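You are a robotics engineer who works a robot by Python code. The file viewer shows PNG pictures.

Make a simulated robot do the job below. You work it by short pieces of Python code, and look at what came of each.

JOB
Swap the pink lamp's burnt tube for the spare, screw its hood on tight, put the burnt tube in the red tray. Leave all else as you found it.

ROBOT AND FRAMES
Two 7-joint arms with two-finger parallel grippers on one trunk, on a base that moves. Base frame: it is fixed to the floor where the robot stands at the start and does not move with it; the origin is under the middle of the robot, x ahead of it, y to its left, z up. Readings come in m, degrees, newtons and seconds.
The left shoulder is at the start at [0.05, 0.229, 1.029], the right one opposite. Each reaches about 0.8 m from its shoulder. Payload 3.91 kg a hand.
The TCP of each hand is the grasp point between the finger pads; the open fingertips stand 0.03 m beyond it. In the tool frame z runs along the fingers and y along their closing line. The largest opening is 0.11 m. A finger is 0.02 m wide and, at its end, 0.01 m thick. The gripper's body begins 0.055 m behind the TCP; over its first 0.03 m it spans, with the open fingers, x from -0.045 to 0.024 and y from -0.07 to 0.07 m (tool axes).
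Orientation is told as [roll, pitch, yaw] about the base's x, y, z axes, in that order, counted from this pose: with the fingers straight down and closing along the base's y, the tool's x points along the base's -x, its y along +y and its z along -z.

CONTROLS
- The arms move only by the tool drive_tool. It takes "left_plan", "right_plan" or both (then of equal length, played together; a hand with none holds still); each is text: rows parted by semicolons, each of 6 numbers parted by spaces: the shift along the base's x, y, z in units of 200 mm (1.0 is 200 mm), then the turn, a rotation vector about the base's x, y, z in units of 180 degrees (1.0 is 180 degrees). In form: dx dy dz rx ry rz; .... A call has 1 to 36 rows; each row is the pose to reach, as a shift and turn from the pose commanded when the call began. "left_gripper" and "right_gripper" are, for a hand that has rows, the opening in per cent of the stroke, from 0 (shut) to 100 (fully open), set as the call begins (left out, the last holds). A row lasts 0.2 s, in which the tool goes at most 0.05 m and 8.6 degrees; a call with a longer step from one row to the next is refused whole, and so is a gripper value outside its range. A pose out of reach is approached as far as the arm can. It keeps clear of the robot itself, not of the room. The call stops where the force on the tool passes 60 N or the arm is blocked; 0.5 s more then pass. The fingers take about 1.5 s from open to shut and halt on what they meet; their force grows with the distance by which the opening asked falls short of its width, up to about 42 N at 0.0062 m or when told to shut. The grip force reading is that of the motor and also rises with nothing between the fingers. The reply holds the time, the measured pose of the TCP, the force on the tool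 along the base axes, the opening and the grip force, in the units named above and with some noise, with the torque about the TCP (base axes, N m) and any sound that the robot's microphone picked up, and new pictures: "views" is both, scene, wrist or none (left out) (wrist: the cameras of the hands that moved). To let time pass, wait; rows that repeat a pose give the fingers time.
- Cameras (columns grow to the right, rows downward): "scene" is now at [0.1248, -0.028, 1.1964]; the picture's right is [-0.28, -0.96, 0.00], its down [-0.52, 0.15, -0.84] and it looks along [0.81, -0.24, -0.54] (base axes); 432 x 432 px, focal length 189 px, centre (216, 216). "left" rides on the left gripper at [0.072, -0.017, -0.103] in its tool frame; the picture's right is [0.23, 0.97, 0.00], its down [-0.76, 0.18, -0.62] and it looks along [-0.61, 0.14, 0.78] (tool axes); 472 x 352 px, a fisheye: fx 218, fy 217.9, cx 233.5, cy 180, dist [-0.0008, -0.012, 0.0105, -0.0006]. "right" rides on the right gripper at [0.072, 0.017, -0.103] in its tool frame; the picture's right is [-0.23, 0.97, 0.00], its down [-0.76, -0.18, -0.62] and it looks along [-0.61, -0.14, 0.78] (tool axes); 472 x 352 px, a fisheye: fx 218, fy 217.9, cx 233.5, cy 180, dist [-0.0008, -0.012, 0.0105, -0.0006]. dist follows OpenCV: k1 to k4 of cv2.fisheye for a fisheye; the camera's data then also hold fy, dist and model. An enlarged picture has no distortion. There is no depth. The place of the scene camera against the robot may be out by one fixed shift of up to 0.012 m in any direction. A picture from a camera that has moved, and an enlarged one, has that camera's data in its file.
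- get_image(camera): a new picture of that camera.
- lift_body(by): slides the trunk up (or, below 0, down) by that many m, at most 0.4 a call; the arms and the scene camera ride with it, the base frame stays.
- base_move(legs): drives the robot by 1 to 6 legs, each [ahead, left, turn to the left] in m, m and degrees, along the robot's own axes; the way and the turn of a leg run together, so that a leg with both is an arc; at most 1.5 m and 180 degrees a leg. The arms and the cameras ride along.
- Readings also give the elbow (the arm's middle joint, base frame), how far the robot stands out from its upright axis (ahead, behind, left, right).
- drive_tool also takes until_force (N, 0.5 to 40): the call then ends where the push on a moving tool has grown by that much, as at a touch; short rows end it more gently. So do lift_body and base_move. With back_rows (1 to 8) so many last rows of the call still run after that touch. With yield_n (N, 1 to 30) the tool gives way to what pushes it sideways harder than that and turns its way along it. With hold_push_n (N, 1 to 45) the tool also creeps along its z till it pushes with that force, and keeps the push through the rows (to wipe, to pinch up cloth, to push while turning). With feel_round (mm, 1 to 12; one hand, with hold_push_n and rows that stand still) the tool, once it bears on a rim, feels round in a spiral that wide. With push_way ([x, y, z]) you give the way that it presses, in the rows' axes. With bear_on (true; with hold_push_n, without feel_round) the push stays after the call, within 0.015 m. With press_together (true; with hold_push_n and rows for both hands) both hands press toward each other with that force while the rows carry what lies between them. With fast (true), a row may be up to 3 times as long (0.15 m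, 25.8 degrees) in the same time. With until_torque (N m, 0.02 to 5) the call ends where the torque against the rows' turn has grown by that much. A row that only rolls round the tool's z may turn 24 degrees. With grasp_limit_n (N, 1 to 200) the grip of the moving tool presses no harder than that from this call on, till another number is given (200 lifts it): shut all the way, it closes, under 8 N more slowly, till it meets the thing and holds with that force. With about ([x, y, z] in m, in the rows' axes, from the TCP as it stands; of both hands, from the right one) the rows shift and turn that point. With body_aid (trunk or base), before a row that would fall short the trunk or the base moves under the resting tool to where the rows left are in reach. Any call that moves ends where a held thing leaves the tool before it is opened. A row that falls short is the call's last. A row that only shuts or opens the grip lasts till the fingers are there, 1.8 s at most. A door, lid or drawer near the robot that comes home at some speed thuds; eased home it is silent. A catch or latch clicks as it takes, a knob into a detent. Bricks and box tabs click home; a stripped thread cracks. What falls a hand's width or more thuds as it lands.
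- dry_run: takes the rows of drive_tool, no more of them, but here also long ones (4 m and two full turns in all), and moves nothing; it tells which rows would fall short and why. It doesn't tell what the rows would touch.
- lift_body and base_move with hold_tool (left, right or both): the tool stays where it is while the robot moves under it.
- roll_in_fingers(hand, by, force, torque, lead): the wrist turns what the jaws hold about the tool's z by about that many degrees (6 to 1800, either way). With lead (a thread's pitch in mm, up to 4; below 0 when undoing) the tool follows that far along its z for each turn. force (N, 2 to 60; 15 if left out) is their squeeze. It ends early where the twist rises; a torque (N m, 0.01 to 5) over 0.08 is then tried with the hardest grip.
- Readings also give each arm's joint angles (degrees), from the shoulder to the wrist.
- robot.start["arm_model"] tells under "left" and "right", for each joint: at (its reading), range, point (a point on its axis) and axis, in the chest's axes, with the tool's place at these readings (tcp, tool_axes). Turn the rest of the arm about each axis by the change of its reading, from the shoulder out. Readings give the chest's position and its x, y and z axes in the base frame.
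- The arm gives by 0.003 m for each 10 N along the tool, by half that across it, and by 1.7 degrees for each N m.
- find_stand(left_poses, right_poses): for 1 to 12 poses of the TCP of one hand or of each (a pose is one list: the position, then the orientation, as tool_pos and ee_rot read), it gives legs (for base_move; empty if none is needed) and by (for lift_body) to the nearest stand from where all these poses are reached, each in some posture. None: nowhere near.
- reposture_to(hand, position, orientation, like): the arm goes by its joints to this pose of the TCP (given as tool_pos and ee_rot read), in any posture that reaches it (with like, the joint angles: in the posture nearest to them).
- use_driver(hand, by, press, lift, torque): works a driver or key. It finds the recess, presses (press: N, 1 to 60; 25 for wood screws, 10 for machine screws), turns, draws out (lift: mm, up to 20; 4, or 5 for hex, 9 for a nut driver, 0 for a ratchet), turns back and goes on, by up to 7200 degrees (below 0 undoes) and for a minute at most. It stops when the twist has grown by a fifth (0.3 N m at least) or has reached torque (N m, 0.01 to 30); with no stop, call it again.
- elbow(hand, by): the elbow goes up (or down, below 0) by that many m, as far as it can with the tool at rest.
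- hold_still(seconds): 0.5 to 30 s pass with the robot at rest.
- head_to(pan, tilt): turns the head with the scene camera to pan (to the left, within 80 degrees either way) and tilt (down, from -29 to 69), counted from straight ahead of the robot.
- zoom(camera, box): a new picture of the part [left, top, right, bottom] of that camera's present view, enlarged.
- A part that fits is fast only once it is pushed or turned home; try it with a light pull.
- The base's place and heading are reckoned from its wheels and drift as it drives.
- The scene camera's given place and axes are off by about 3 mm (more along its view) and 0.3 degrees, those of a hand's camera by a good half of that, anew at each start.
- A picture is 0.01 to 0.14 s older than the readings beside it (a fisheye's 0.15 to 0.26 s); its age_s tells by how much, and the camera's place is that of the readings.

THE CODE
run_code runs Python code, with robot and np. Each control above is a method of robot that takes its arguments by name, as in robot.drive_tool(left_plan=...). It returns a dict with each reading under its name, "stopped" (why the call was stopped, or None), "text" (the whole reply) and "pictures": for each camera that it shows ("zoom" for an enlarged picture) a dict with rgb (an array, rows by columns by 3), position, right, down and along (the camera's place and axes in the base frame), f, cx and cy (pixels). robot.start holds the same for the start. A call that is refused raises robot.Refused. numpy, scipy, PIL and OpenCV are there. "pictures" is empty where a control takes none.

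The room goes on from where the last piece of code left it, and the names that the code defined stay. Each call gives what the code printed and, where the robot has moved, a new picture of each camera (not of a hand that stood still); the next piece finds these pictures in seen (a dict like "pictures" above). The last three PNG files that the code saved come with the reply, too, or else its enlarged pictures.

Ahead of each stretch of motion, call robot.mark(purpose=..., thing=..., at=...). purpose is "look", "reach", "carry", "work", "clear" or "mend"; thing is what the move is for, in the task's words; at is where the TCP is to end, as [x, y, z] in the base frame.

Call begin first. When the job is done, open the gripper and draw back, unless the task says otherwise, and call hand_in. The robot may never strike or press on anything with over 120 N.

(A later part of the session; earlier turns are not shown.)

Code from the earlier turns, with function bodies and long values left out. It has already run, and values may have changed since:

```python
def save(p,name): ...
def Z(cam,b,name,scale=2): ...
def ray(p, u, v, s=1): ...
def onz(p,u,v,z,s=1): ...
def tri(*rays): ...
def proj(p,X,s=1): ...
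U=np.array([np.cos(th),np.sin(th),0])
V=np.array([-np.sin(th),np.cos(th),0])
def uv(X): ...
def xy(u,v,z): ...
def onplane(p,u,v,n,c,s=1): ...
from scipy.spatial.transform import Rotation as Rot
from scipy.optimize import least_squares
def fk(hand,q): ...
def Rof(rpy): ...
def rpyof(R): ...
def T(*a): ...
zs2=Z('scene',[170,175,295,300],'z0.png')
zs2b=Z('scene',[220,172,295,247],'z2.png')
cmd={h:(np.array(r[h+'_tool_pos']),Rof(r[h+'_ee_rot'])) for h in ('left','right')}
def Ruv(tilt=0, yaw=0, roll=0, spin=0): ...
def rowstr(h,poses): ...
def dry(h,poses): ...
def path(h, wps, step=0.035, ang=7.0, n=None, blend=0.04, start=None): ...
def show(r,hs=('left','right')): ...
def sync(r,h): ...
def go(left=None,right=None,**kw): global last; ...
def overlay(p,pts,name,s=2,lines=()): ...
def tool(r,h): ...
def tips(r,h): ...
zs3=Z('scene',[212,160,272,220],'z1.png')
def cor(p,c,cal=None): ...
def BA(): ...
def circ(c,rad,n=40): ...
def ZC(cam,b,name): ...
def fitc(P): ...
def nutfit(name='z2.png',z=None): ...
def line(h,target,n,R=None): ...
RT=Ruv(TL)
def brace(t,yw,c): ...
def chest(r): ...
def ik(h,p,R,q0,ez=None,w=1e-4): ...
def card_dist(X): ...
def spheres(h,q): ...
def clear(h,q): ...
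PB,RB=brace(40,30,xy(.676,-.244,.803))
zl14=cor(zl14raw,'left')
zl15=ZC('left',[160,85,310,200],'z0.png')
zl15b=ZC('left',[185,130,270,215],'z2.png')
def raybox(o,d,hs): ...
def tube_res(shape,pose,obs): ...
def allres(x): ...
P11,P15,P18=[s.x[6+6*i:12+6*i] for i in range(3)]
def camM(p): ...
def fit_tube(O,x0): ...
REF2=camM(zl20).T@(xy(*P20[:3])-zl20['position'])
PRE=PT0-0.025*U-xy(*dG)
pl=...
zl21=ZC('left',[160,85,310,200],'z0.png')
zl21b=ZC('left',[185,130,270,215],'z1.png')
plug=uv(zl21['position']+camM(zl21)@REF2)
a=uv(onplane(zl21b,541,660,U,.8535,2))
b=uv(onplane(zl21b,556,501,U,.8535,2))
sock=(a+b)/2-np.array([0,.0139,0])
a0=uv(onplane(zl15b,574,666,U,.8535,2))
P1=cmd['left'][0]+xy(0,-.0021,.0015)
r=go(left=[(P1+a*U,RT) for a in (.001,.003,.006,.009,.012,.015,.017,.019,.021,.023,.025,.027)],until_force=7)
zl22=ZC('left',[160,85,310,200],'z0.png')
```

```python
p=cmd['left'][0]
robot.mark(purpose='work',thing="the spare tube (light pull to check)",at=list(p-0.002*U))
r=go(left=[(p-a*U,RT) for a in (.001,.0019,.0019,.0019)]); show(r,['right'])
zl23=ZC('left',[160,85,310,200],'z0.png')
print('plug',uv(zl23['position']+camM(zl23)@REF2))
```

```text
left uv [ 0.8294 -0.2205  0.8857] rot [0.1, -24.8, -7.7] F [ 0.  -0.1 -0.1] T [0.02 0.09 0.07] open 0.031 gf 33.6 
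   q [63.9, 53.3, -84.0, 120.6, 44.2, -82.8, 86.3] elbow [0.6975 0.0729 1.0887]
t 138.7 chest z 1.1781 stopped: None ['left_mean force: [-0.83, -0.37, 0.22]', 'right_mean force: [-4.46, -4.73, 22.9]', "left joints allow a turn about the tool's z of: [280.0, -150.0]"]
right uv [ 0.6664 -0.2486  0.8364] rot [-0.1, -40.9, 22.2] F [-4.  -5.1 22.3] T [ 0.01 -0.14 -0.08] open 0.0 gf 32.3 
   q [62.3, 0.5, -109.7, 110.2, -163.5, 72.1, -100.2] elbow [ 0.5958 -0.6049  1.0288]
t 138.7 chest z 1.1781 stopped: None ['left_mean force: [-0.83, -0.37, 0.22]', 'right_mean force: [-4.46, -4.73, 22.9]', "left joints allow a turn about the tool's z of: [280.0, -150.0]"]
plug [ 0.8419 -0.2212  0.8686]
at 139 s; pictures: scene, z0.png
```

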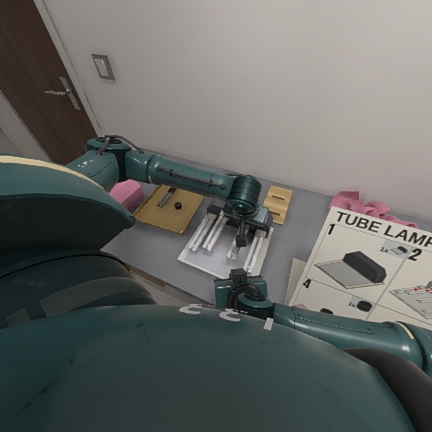

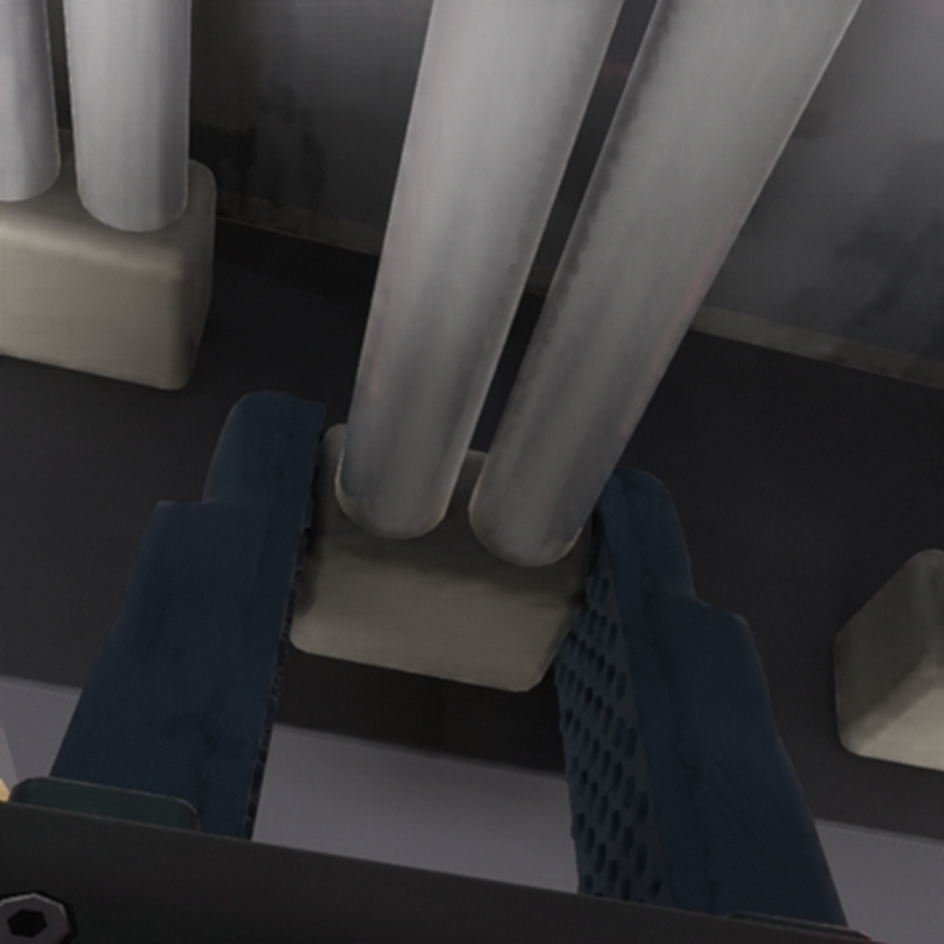

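```python
r=go(left=[(p-a*U,RT) for a in (.0032,.0032,.0032)]); 
zl23=ZC('left',[160,85,310,200],'z0.png')
print('plug',uv(zl23['position']+camM(zl23)@REF2))
```

```text
left uv [ 0.8294 -0.2205  0.8857] rot [0.1, -24.8, -7.7] F [ 2.6 -1.4  0.1] T [0.02 0.11 0.05] open 0.031 gf 33.3 
   q [63.8, 53.4, -84.0, 120.7, 44.1, -82.8, 86.3] elbow [0.6975 0.0729 1.0887]
t 139.4 chest z 1.1781 stopped: None ['left_mean force: [2.35, -1.91, 0.27]', 'right_mean force: [-4.37, -4.38, 22.93]', "left joints allow a turn about the tool's z of: [280.0, -150.0]"]
plug [ 0.8419 -0.2212  0.8686]
at 139 s; pictures: scene, z0.png
```

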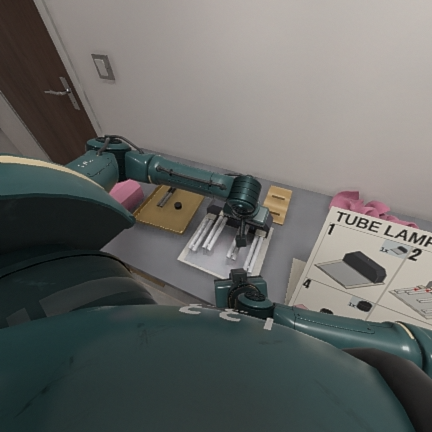

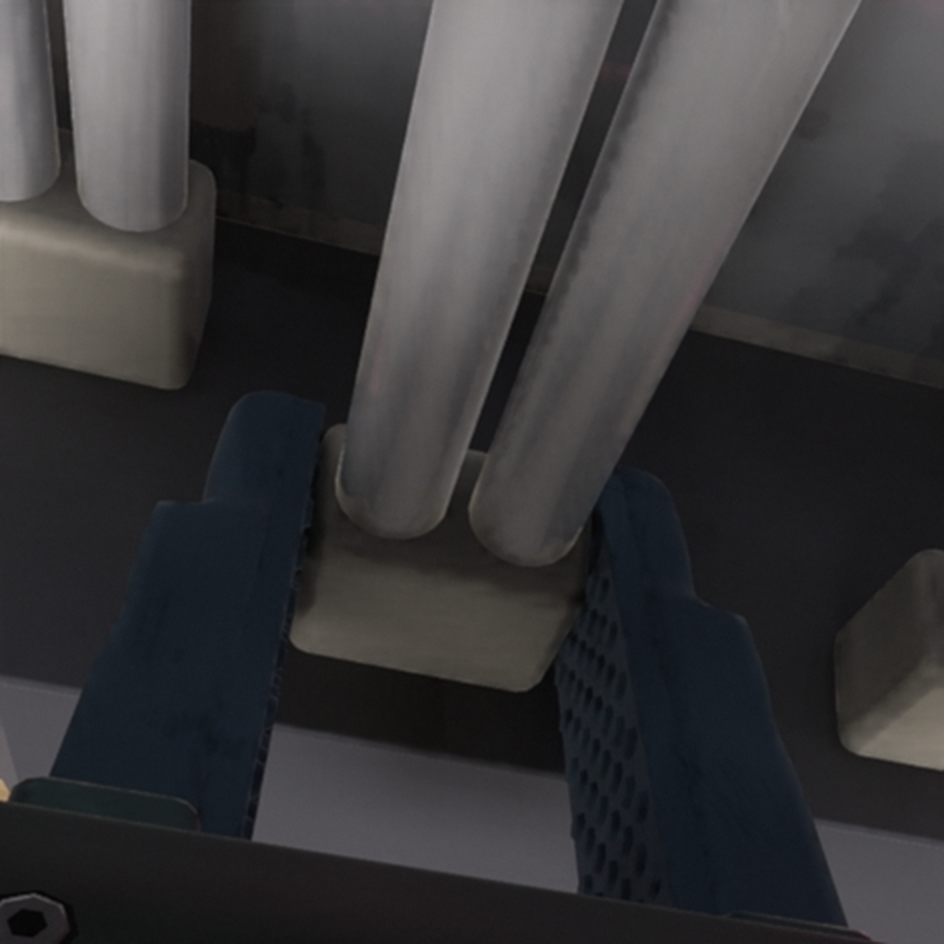

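```python
robot.mark(purpose='clear',thing="the spare tube",at=list(p+[0,0,.08]))
r=go(left=[(p-0.002*U,RT)],left_gripper=44)
TH=14; RH=Ruv(TH)
# fingertip middle over the handle's middle, lower corner 3 mm over the hood
HG=lambda u,v,ztop: xy(u+.002,v,ztop+.0055)-0.03*RH[:,2]
PHP=HG(.7445,.3262,.882)
wl=[(cmd['left'][0]+xy(-.012,0,.10),RT),(PHP+[0,0,.10]-0.02*V,RH),(PHP+[0,0,.04],RH)]
pl=path('left',wl,step=.035,blend=.04); n=len(pl)
wr=[(cmd['right'][0]+xy(-.02,-.012,.05),RB),(xy(.605,-.42,.92),Ruv(15,yaw=20))]
pr=path('right',wr,n=n,step=.02,blend=.02)
d=robot.dry_run(left_plan=rowstr('left',pl+[(PHP,RH)]),right_plan=rowstr('right',pr+[pr[-1]]))['text']; print(n,d)
if 'every row' in d:
    robot.mark(purpose='reach',thing="the hood's handle",at=list(PHP))
    r=go(left=pl,right=pr)
    zl24=ZC('left',[130,30,340,200],'z0.png')
    zs24=ZC('scene',[170,175,295,300],'z1.png')
    zs24b=ZC('scene',[205,190,285,270],'z2.png')
```

```text
left uv [ 0.8283 -0.2218  0.8863] rot [0.2, -24.9, -8.2] F [-0.1  0.4  0. ] T [ 0.01  0.01 -0.02] open 0.0486 gf 0.1 
   q [63.9, 53.5, -84.0, 120.7, 44.1, -82.7, 85.8] elbow [0.6966 0.0742 1.0913]
t 140.7 chest z 1.1781 stopped: None ["left joints allow a turn about the tool's z of: [280.0, -150.0]"]
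21 every row is in reach
left uv [0.7399 0.326  0.9574] rot [-0.1, -13.8, -7.9] F [-0.5  0.4  0.5] T [-0.02 -0.02  0.  ] open 0.0486 gf 0.1 
   q [78.2, 115.9, -92.5, 79.8, 102.9, -65.2, -22.7] elbow [0.4258 0.2023 1.1999]
right uv [ 0.6064 -0.4193  0.9106] rot [0.3, -13.9, 11.5] F [-0.5  0.3  0.2] T [ 0.01 -0.02 -0.03] open 0.0 gf 32.9 
   q [74.3, 26.3, -96.4, 135.2, -122.7, 86.5, -105.7] elbow [ 0.5652 -0.7396  1.0995]
t 145.9 chest z 1.1782 stopped: None ["left joints allow a turn about the tool's z of: [150.0, -200.0]", "right joints allow a turn about the tool's z of: [300.0, -130.0]"]
at 146 s; pictures: scene, right, left, z0.png, z1.png, z2.png
```

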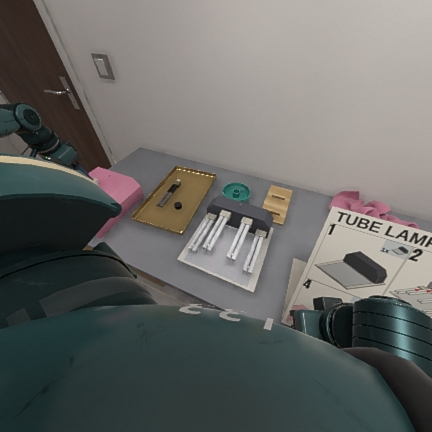

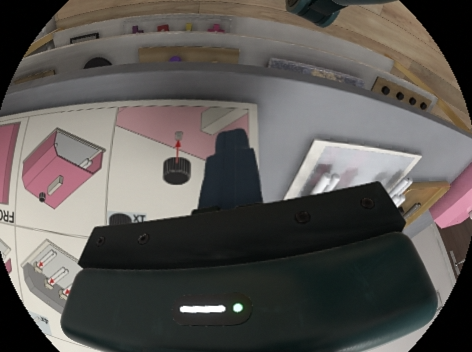

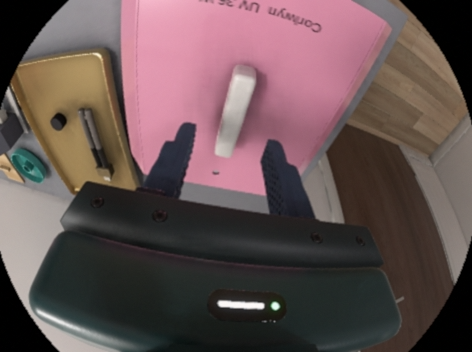

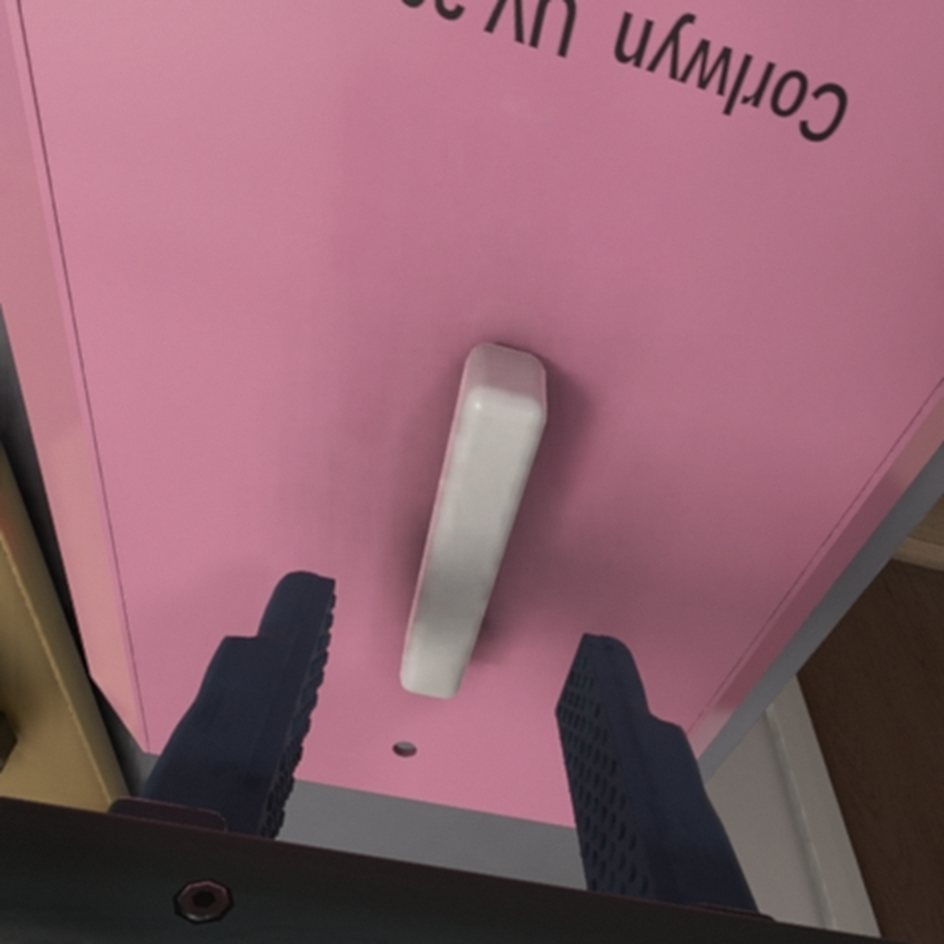

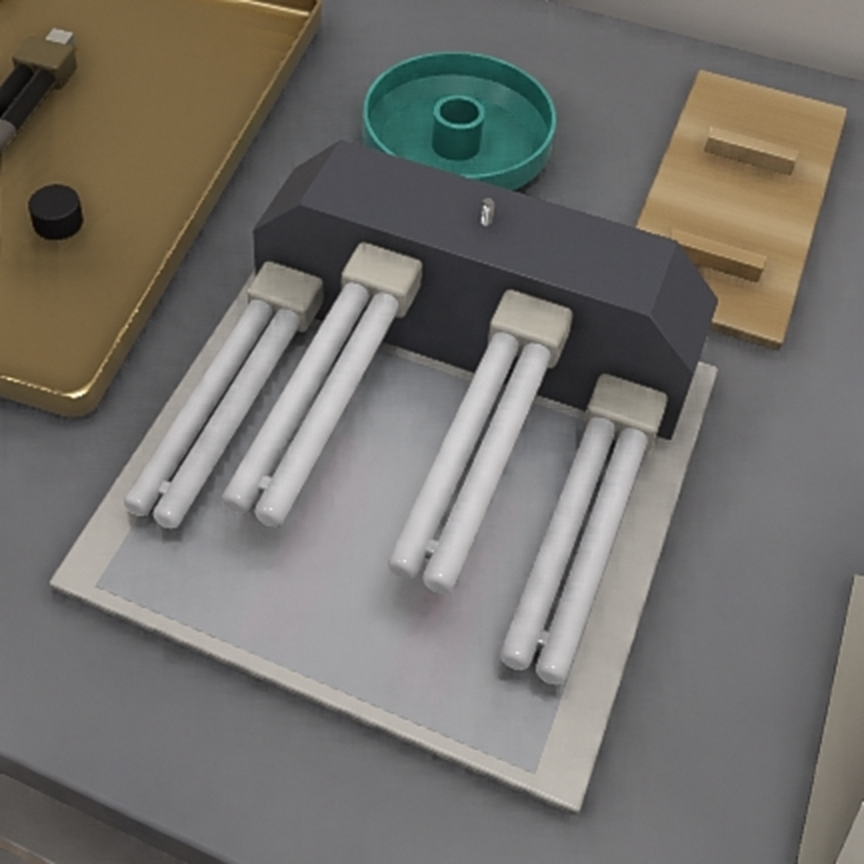

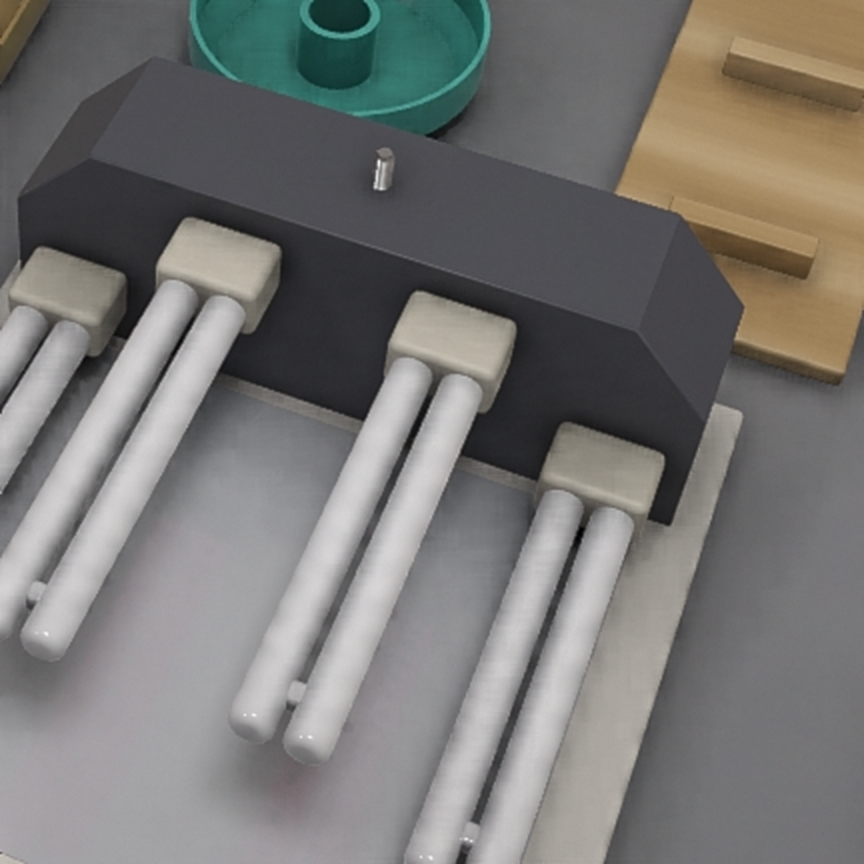

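```python
for z in (.881,.883):
    print([uv(onz(zl24,*px,z,2)) for px in [(404,749),(22,0),(148,750),(943,379),(690,730)]])
hole=uv(onz(zl24,404,749,.882,2))
PHP=HG(hole[0]-.0895,hole[1],.882); print(uv(PHP))
if np.linalg.norm(PHP-HG(.7445,.3262,.882))<.004:
    r=go(left=path('left',[(PHP,RH)],step=.015),left_gripper=28)
    r=go(left=[cmd['left']],left_gripper=0,grasp_limit_n=200)
    hg=tool(r,'left')
    zl25=ZC('left',[100,0,360,220],'z0.png'); zl25b=ZC('left',[190,165,240,215],'z1.png')
```

```text
[array([0.8364, 0.3265, 0.881 ]), array([0.676, 0.242, 0.881]), array([0.8624, 0.2398, 0.881 ]), array([0.6906, 0.4132, 0.881 ]), array([0.8011, 0.4131, 0.881 ])]
[array([0.8339, 0.3263, 0.883 ]), array([0.6756, 0.2429, 0.883 ]), array([0.8596, 0.2408, 0.883 ]), array([0.69 , 0.412, 0.883]), array([0.7991, 0.4118, 0.883 ])]
[0.7404 0.3264 0.9166]
left uv [0.7408 0.3272 0.9153] rot [0.0, -13.8, -7.9] F [ 0.4 -0.6 -0.2] T [-0.02  0.01  0.  ] open 0.0297 gf 0.0 
   q [78.8, 113.6, -100.1, 78.2, 104.8, -58.3, -23.8] elbow [0.4376 0.2027 1.1955]
t 147.4 chest z 1.1782 stopped: None ["left joints allow a turn about the tool's z of: [150.0, -200.0]"]
left uv [0.7407 0.3273 0.9152] rot [0.0, -13.8, -7.9] F [ 0.4  0.4 -0.1] T [-0.02 -0.   -0.01] open 0.0155 gf 42.0 
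   q [78.8, 113.6, -100.1, 78.2, 104.8, -58.3, -23.8] elbow [0.4376 0.2027 1.1955]
t 148.0 chest z 1.1782 stopped: None ['left_mean force: [-0.11, -0.21, -0.08]', 'right_mean force: [0.17, -0.2, -0.09]', "left joints allow a turn about the tool's z of: [150.0, -200.0]"]
at 148 s; pictures: scene, left, z0.png, z1.png
```

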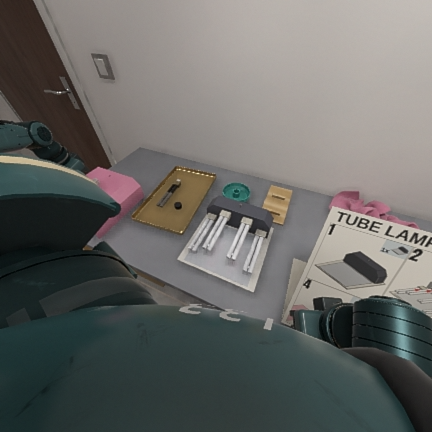

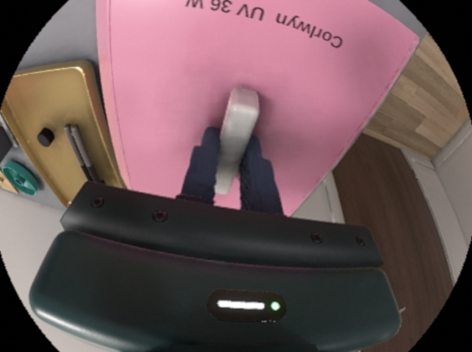

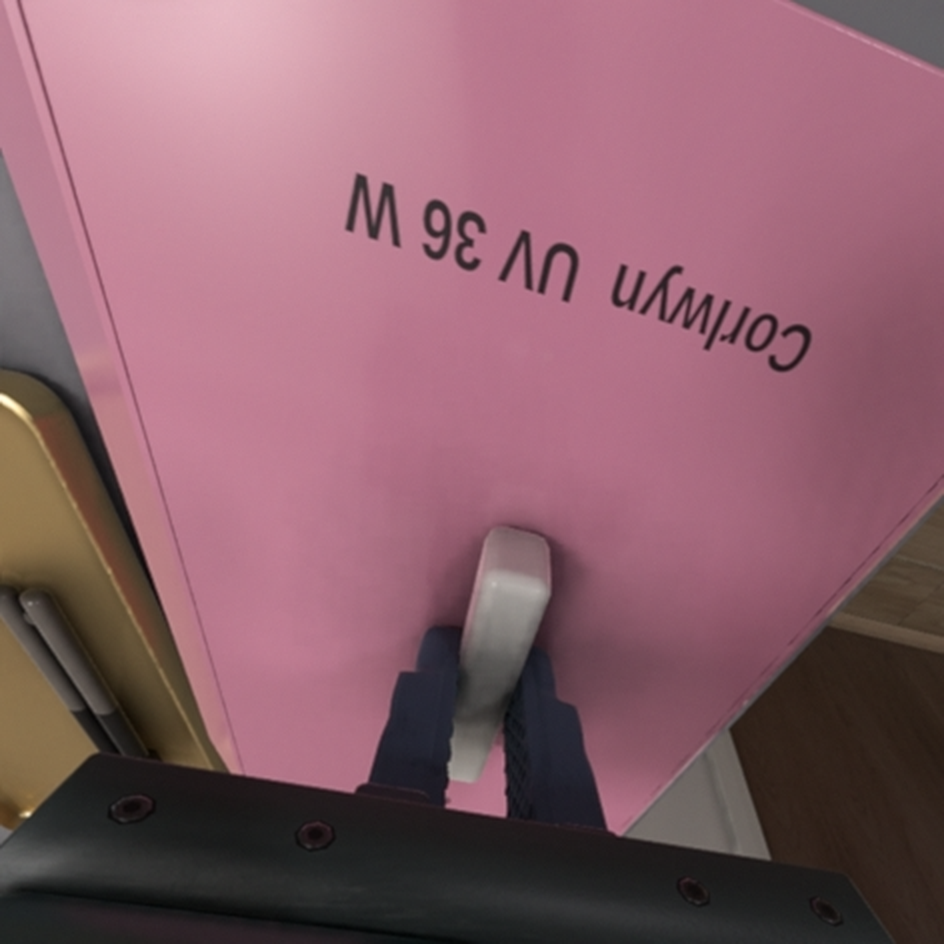

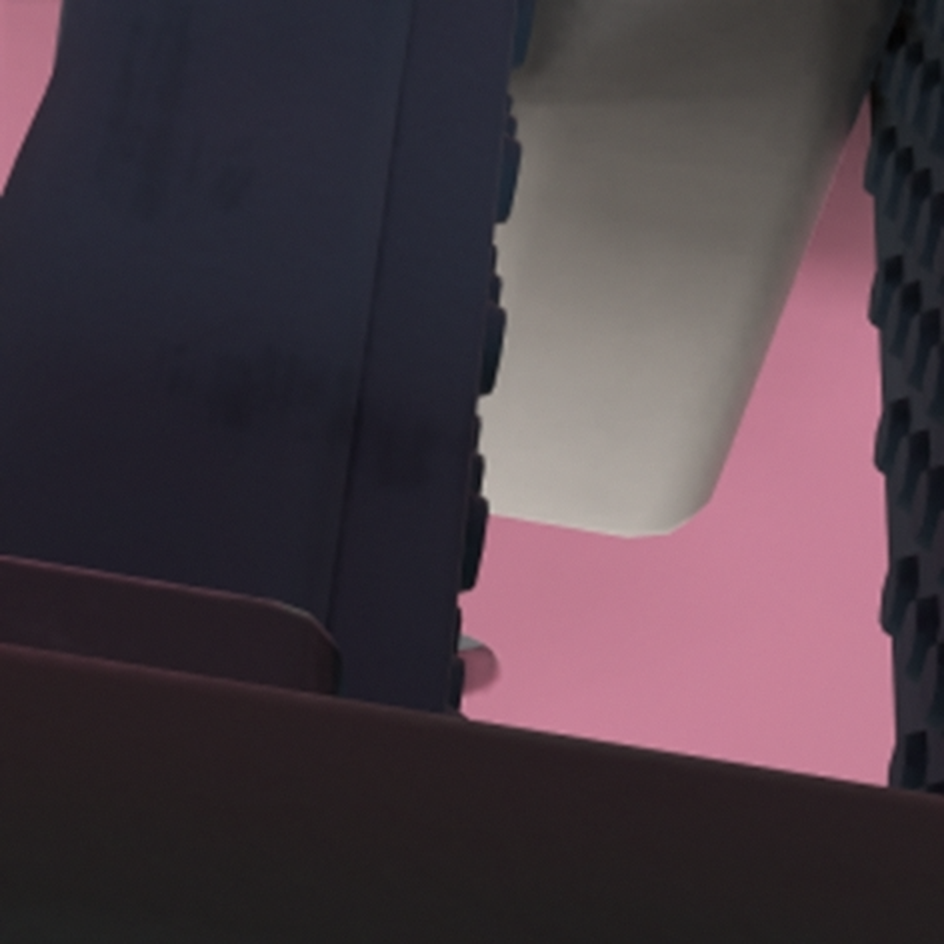

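```python
PH=xy(.7838,-.186,.9225)
p=cmd['left'][0]
pl=path('left',[(p+[0,0,.10],RH),(xy(.775,.1,1.05),RH),(PH+[0,0,.14],RH),(PH+[0,0,.06],RH)],step=.03,blend=.03)
d=dry('left',pl+[(PH,RH)]); print(len(pl),d)
if 'every row' in d:
    robot.mark(purpose='carry',thing="the lamp's hood",at=list(PH))
    r=go(left=pl)
    zs26=ZC('scene',[165,165,300,300],'z0.png')
    zl26=ZC('left',[100,0,360,220],'z1.png')
    zr26=ZC('right',[280,110,440,240],'z2.png')
```

```text
25 every row is in reach
left uv [ 0.7836 -0.1855  0.9813] rot [-0.3, -14.0, -8.0] F [ 0.2  0.1 -2.3] T [-0.02  0.02 -0.01] open 0.0155 gf 41.8 
   q [68.8, 62.2, -68.8, 130.7, 70.2, -95.7, 80.4] elbow [0.6782 0.1085 1.1217]
t 153.4 chest z 1.1762 stopped: None ["left joints allow a turn about the tool's z of: [250.0, -90.0]"]
at 153 s; pictures: scene, left, z0.png, z1.png, z2.png
```

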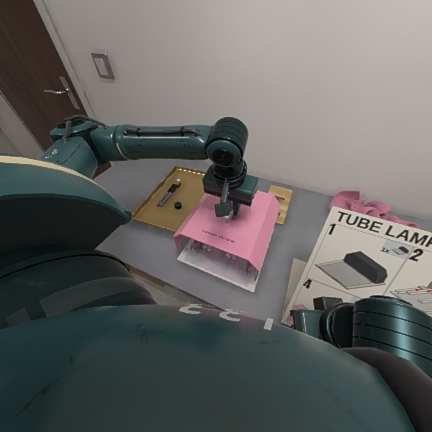

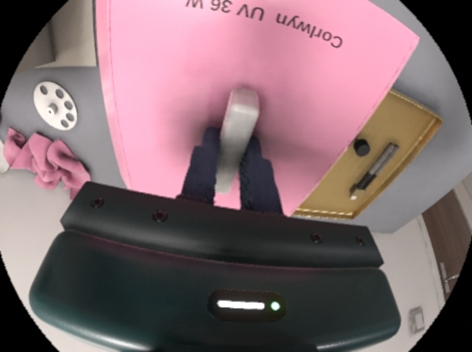

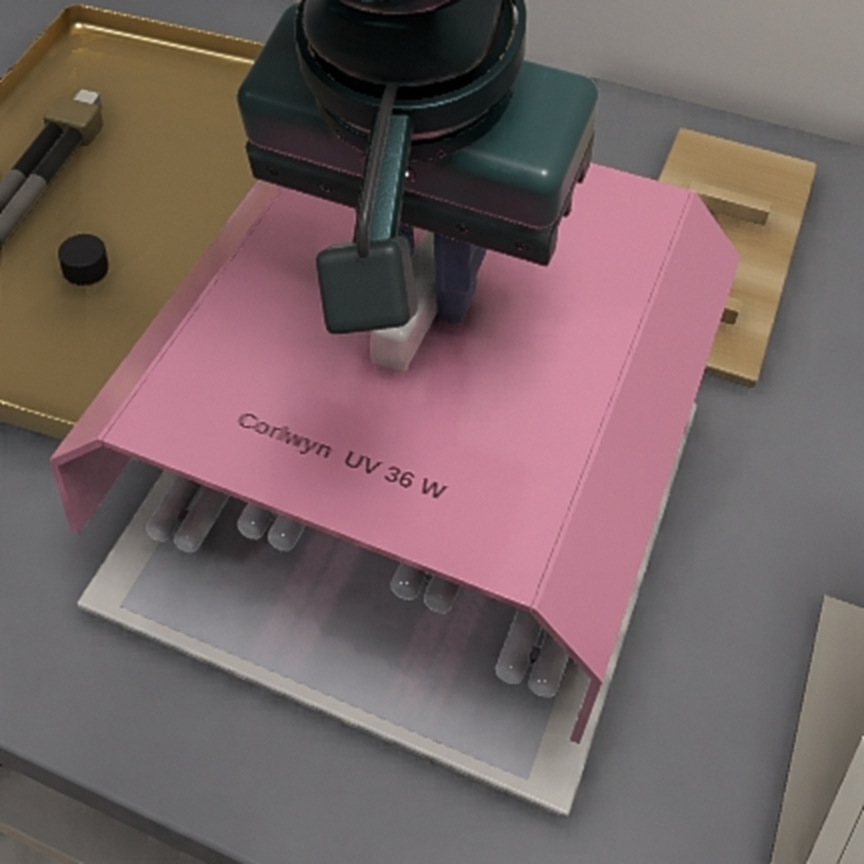

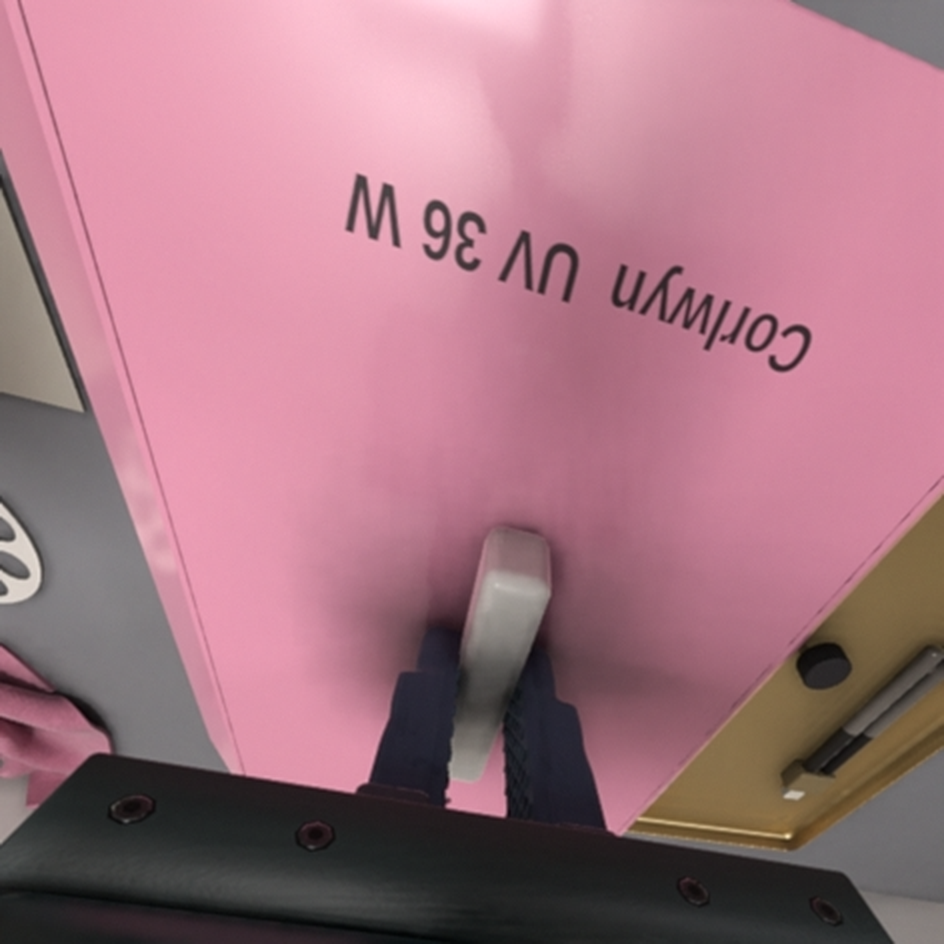

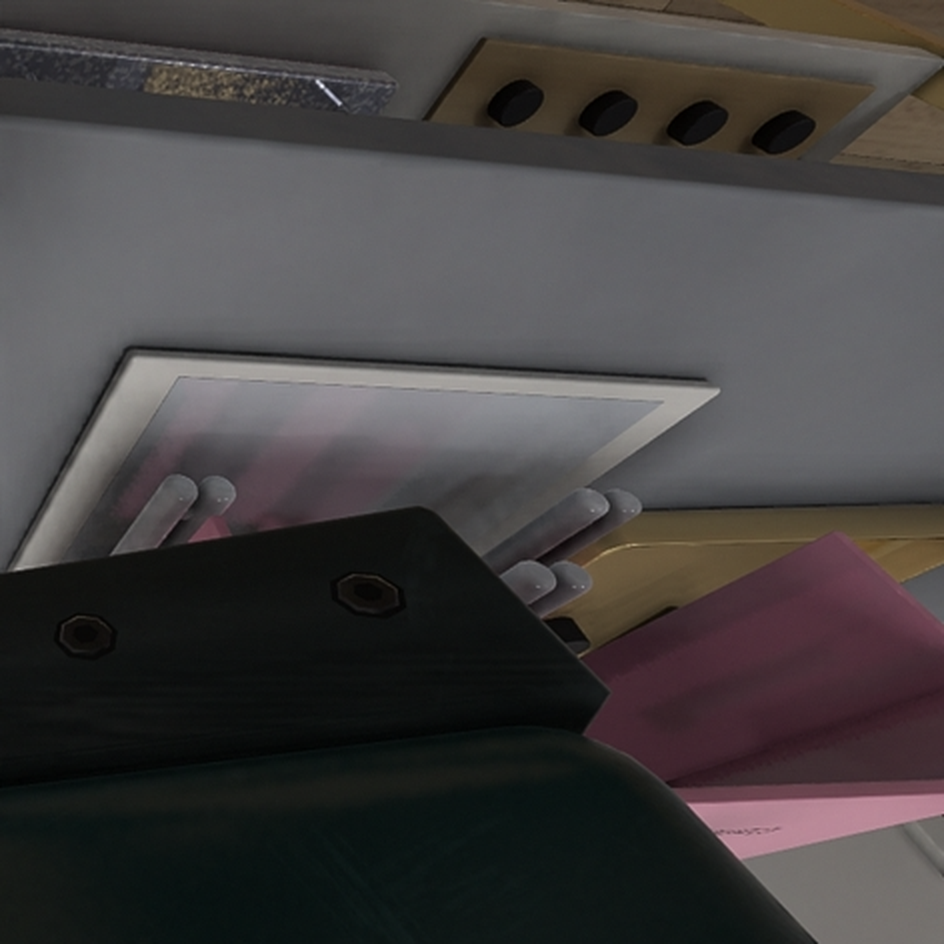

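```python
cz2=cor(zs2,'scene')
HF={n:onz(cz2,*px,z,2) for n,(px,z) in dict(tFL=((99,498),.889),tFR=((530,672),.889),tBR=((688,234),.889),sFR=((591,736),.859),sBR=((732,296),.859),sFL=((47,512),.859),bFL=((51,584),.803),bFR=((581,809),.803)).items()}
def hoodfit(p,obs,dz):
    for n,px in obs.items():
        z=HF[n][2]+(0 if n[0]=='b' else dz); print(n,(uv(onz(p,*px,z,2)-HF[n])*1000).round(1))
    ks=[k for k in obs if k[0]!='b']; c0=xy(.878,-.186,.889)
    f=lambda x: np.concatenate([proj(p,c0+Rot.from_rotvec([0,0,x[3]]).apply(HF[k]-c0)+xy(*x[:3]),2)-obs[k] for k in ks]+[[(x[2]-dz)/.001]])
    s=least_squares(f,[0,0,dz,0],x_scale=.001); print('hole offset mm',s.x[:3]*1000,'yaw',np.degrees(s.x[3]),np.abs(s.fun).max())
hoodfit(zs26,dict(tFL=(99,441),tFR=(535,607),tBR=(695,193),sFR=(602,681),sBR=(740,256),sFL=(53,458),bFL=(78,603),bFR=(570,814)),.059)
```

```text
tFL [-1.7  1.3 59. ]
tFR [-1.1  3.1 59. ]
tBR [-2.9  0.4 59. ]
sFR [-2.5  0.9 59. ]
sBR [-1.6 -0.1 59. ]
sFL [ 0.1  0.1 59. ]
bFL [0.1 0.6 0. ]
bFR [-0.7  0.   0. ]
hole offset mm [-0.6204  0.4468 57.9726] yaw -0.37130673429100564 3.333108242560911
at 153 s; pictures: none, as the robot has not moved
```

```python
PH=PH+xy(.0008,-.0002,0)
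r=go(left=line('left',PH+[0,0,.016],9),until_force=4)
zs27=ZC('scene',[170,175,295,300],'z0.png')
zl27=ZC('left',[200,180,230,210],'z1.png')
zs27b=ZC('scene',[262,200,292,230],'z2.png')
```

```text
left uv [ 0.7862 -0.1862  0.9368] rot [-0.3, -14.0, -8.0] F [-0.2  0.2 -2.1] T [ 0.02 -0.02 -0.02] open 0.0155 gf 41.8 
   q [63.4, 61.9, -72.0, 129.3, 63.1, -90.8, 80.4] elbow [0.67   0.1083 1.1099]
t 155.6 chest z 1.1762 stopped: None ["left joints allow a turn about the tool's z of: [260.0, -110.0]"]
at 156 s; pictures: scene, left, z0.png, z1.png, z2.png
```

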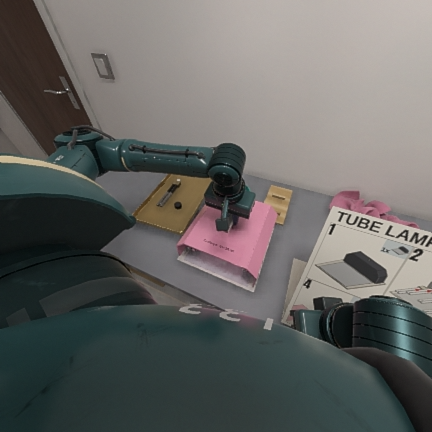

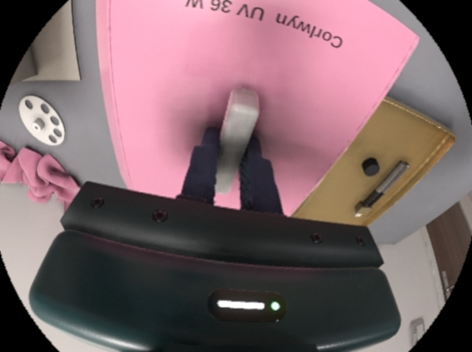

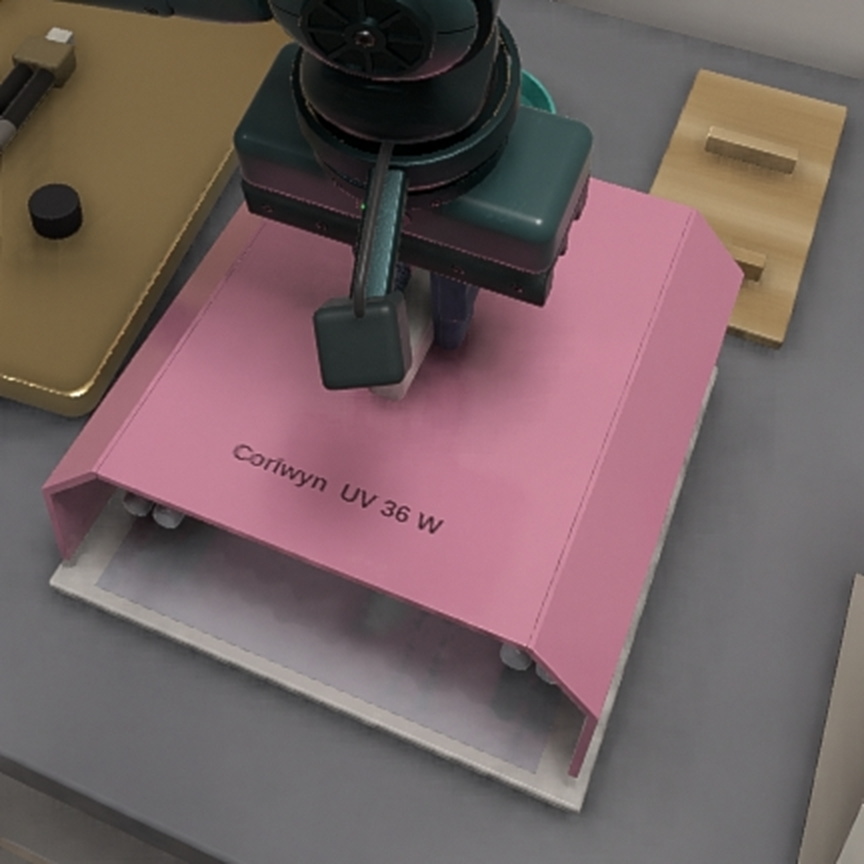

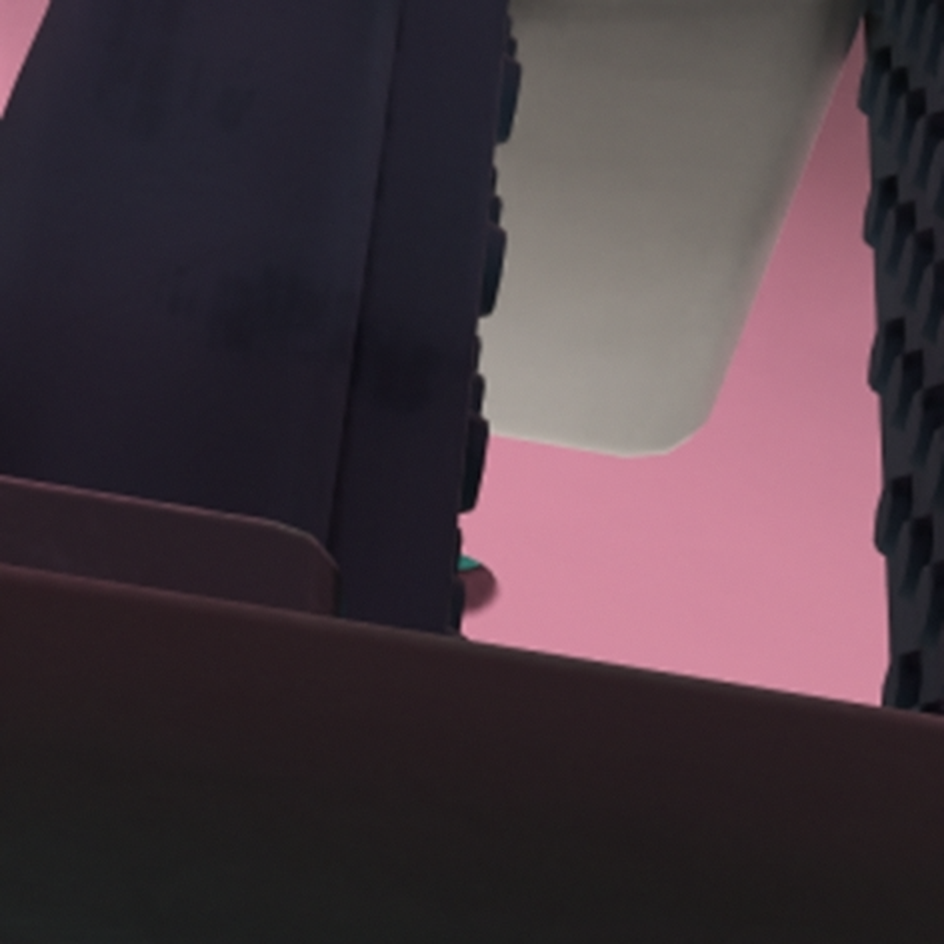

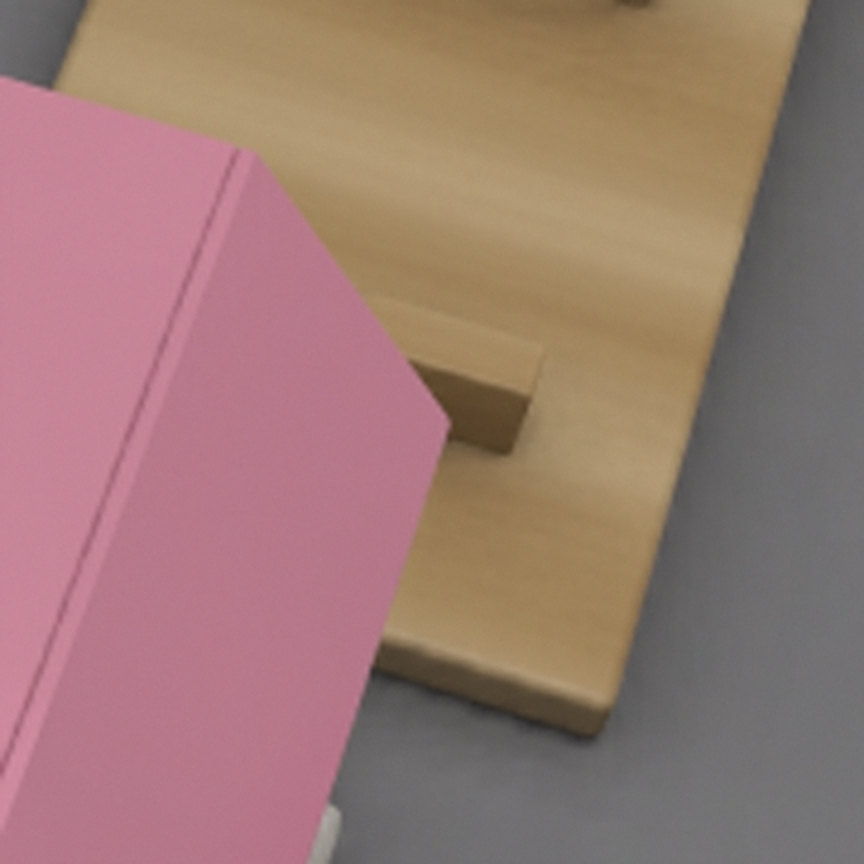

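```python
hoodfit(zs27,dict(tFL=(95,472),tFR=(533,648),tBR=(696,210),sFR=(598,717),sBR=(743,273),sFL=(44,488),bFL=(51,582),bFR=(581,810)),.0143)
c3s=cor(zs3,'scene'); c2b=cor(zs2b,'scene')
print('tBR seated',uv(onz(c2b,568,422,.889,2)),uv(onz(c3s,827,701,.889,2)),'now',uv(onz(zs27b,254,152,.889+.0143,2)))
print('sBR seated',uv(onz(c2b,645,528,.859,2)),'now',uv(onz(zs27b,451,425,.859+.0143,2)))
print('board',uv(onz(c2b,728,606,.807,2)),uv(onz(zs27b,612,708,.807,2)))
print('hole by hand cam',uv(onz(zl27,497,584,.889+.0143,2)),'when parked',uv(onz(zl25b,499,665,.882,2)),hole)
```

```text
tFL [ 1.6  0.6 14.3]
tFR [ 1.   1.3 14.3]
tBR [ 0.2 -0.1 14.3]
sFR [ 0.5  0.2 14.3]
sBR [ 1.1 -1.  14.3]
sFL [ 1.8 -0.2 14.3]
bFL [0.4 0.1 0. ]
bFR [-0.8  0.   0. ]
hole offset mm [ 1.472  -0.4137 13.9464] yaw -0.2914327156071568 1.805635448157318
tBR seated [ 0.9071 -0.2724  0.889 ] [ 0.9061 -0.2729  0.889 ] now [ 0.9072 -0.2738  0.9033]
sBR seated [ 0.9063 -0.301   0.859 ] now [ 0.9064 -0.3026  0.8733]
board [ 0.9359 -0.3323  0.807 ] [ 0.935  -0.3324  0.807 ]
hole by hand cam [ 0.8807 -0.182   0.9033] when parked [0.8346 0.3298 0.882 ] [0.8351 0.3264 0.882 ]
at 156 s; pictures: none, as the robot has not moved
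```

```python
PH=PH+xy(-.001,.0004,0); RH2=Ruv(TH,yaw=.2)
r=go(left=[(PH+[0,0,a],RH2) for a in (.0145,.013,.0115,.010,.008,.006,.004,.002,.0005,-.001,-.0025,-.004)],until_force=5)
zs28=ZC('scene',[170,175,295,300],'z0.png')
zl28=ZC('left',[200,180,230,210],'z1.png')
zr28=ZC('right',[280,110,440,240],'z2.png')
```

```text
left uv [ 0.7841 -0.185   0.9242] rot [-0.1, -13.9, -7.6] F [ 0.3  0.  -2.7] T [ 0.07  0.04 -0.04] open 0.0155 gf 42.1 
   q [61.7, 61.6, -72.9, 128.8, 61.0, -89.6, 81.0] elbow [0.6715 0.1048 1.1066]
t 158.3 chest z 1.1762 stopped: stopped in row 11 (left hand): the force on the tool changed by as much as was asked; the commanded pose now lies on the row's line, as far along as the tool got ["left joints allow a turn about the tool's z of: [260.0, -110.0]", "stopped in row 11 (left hand): the force on the tool changed by as much as was asked; the commanded pose now lies on the row's line, as far along as the tool got"]
at 158 s; pictures: scene, left, z0.png, z1.png, z2.png
```

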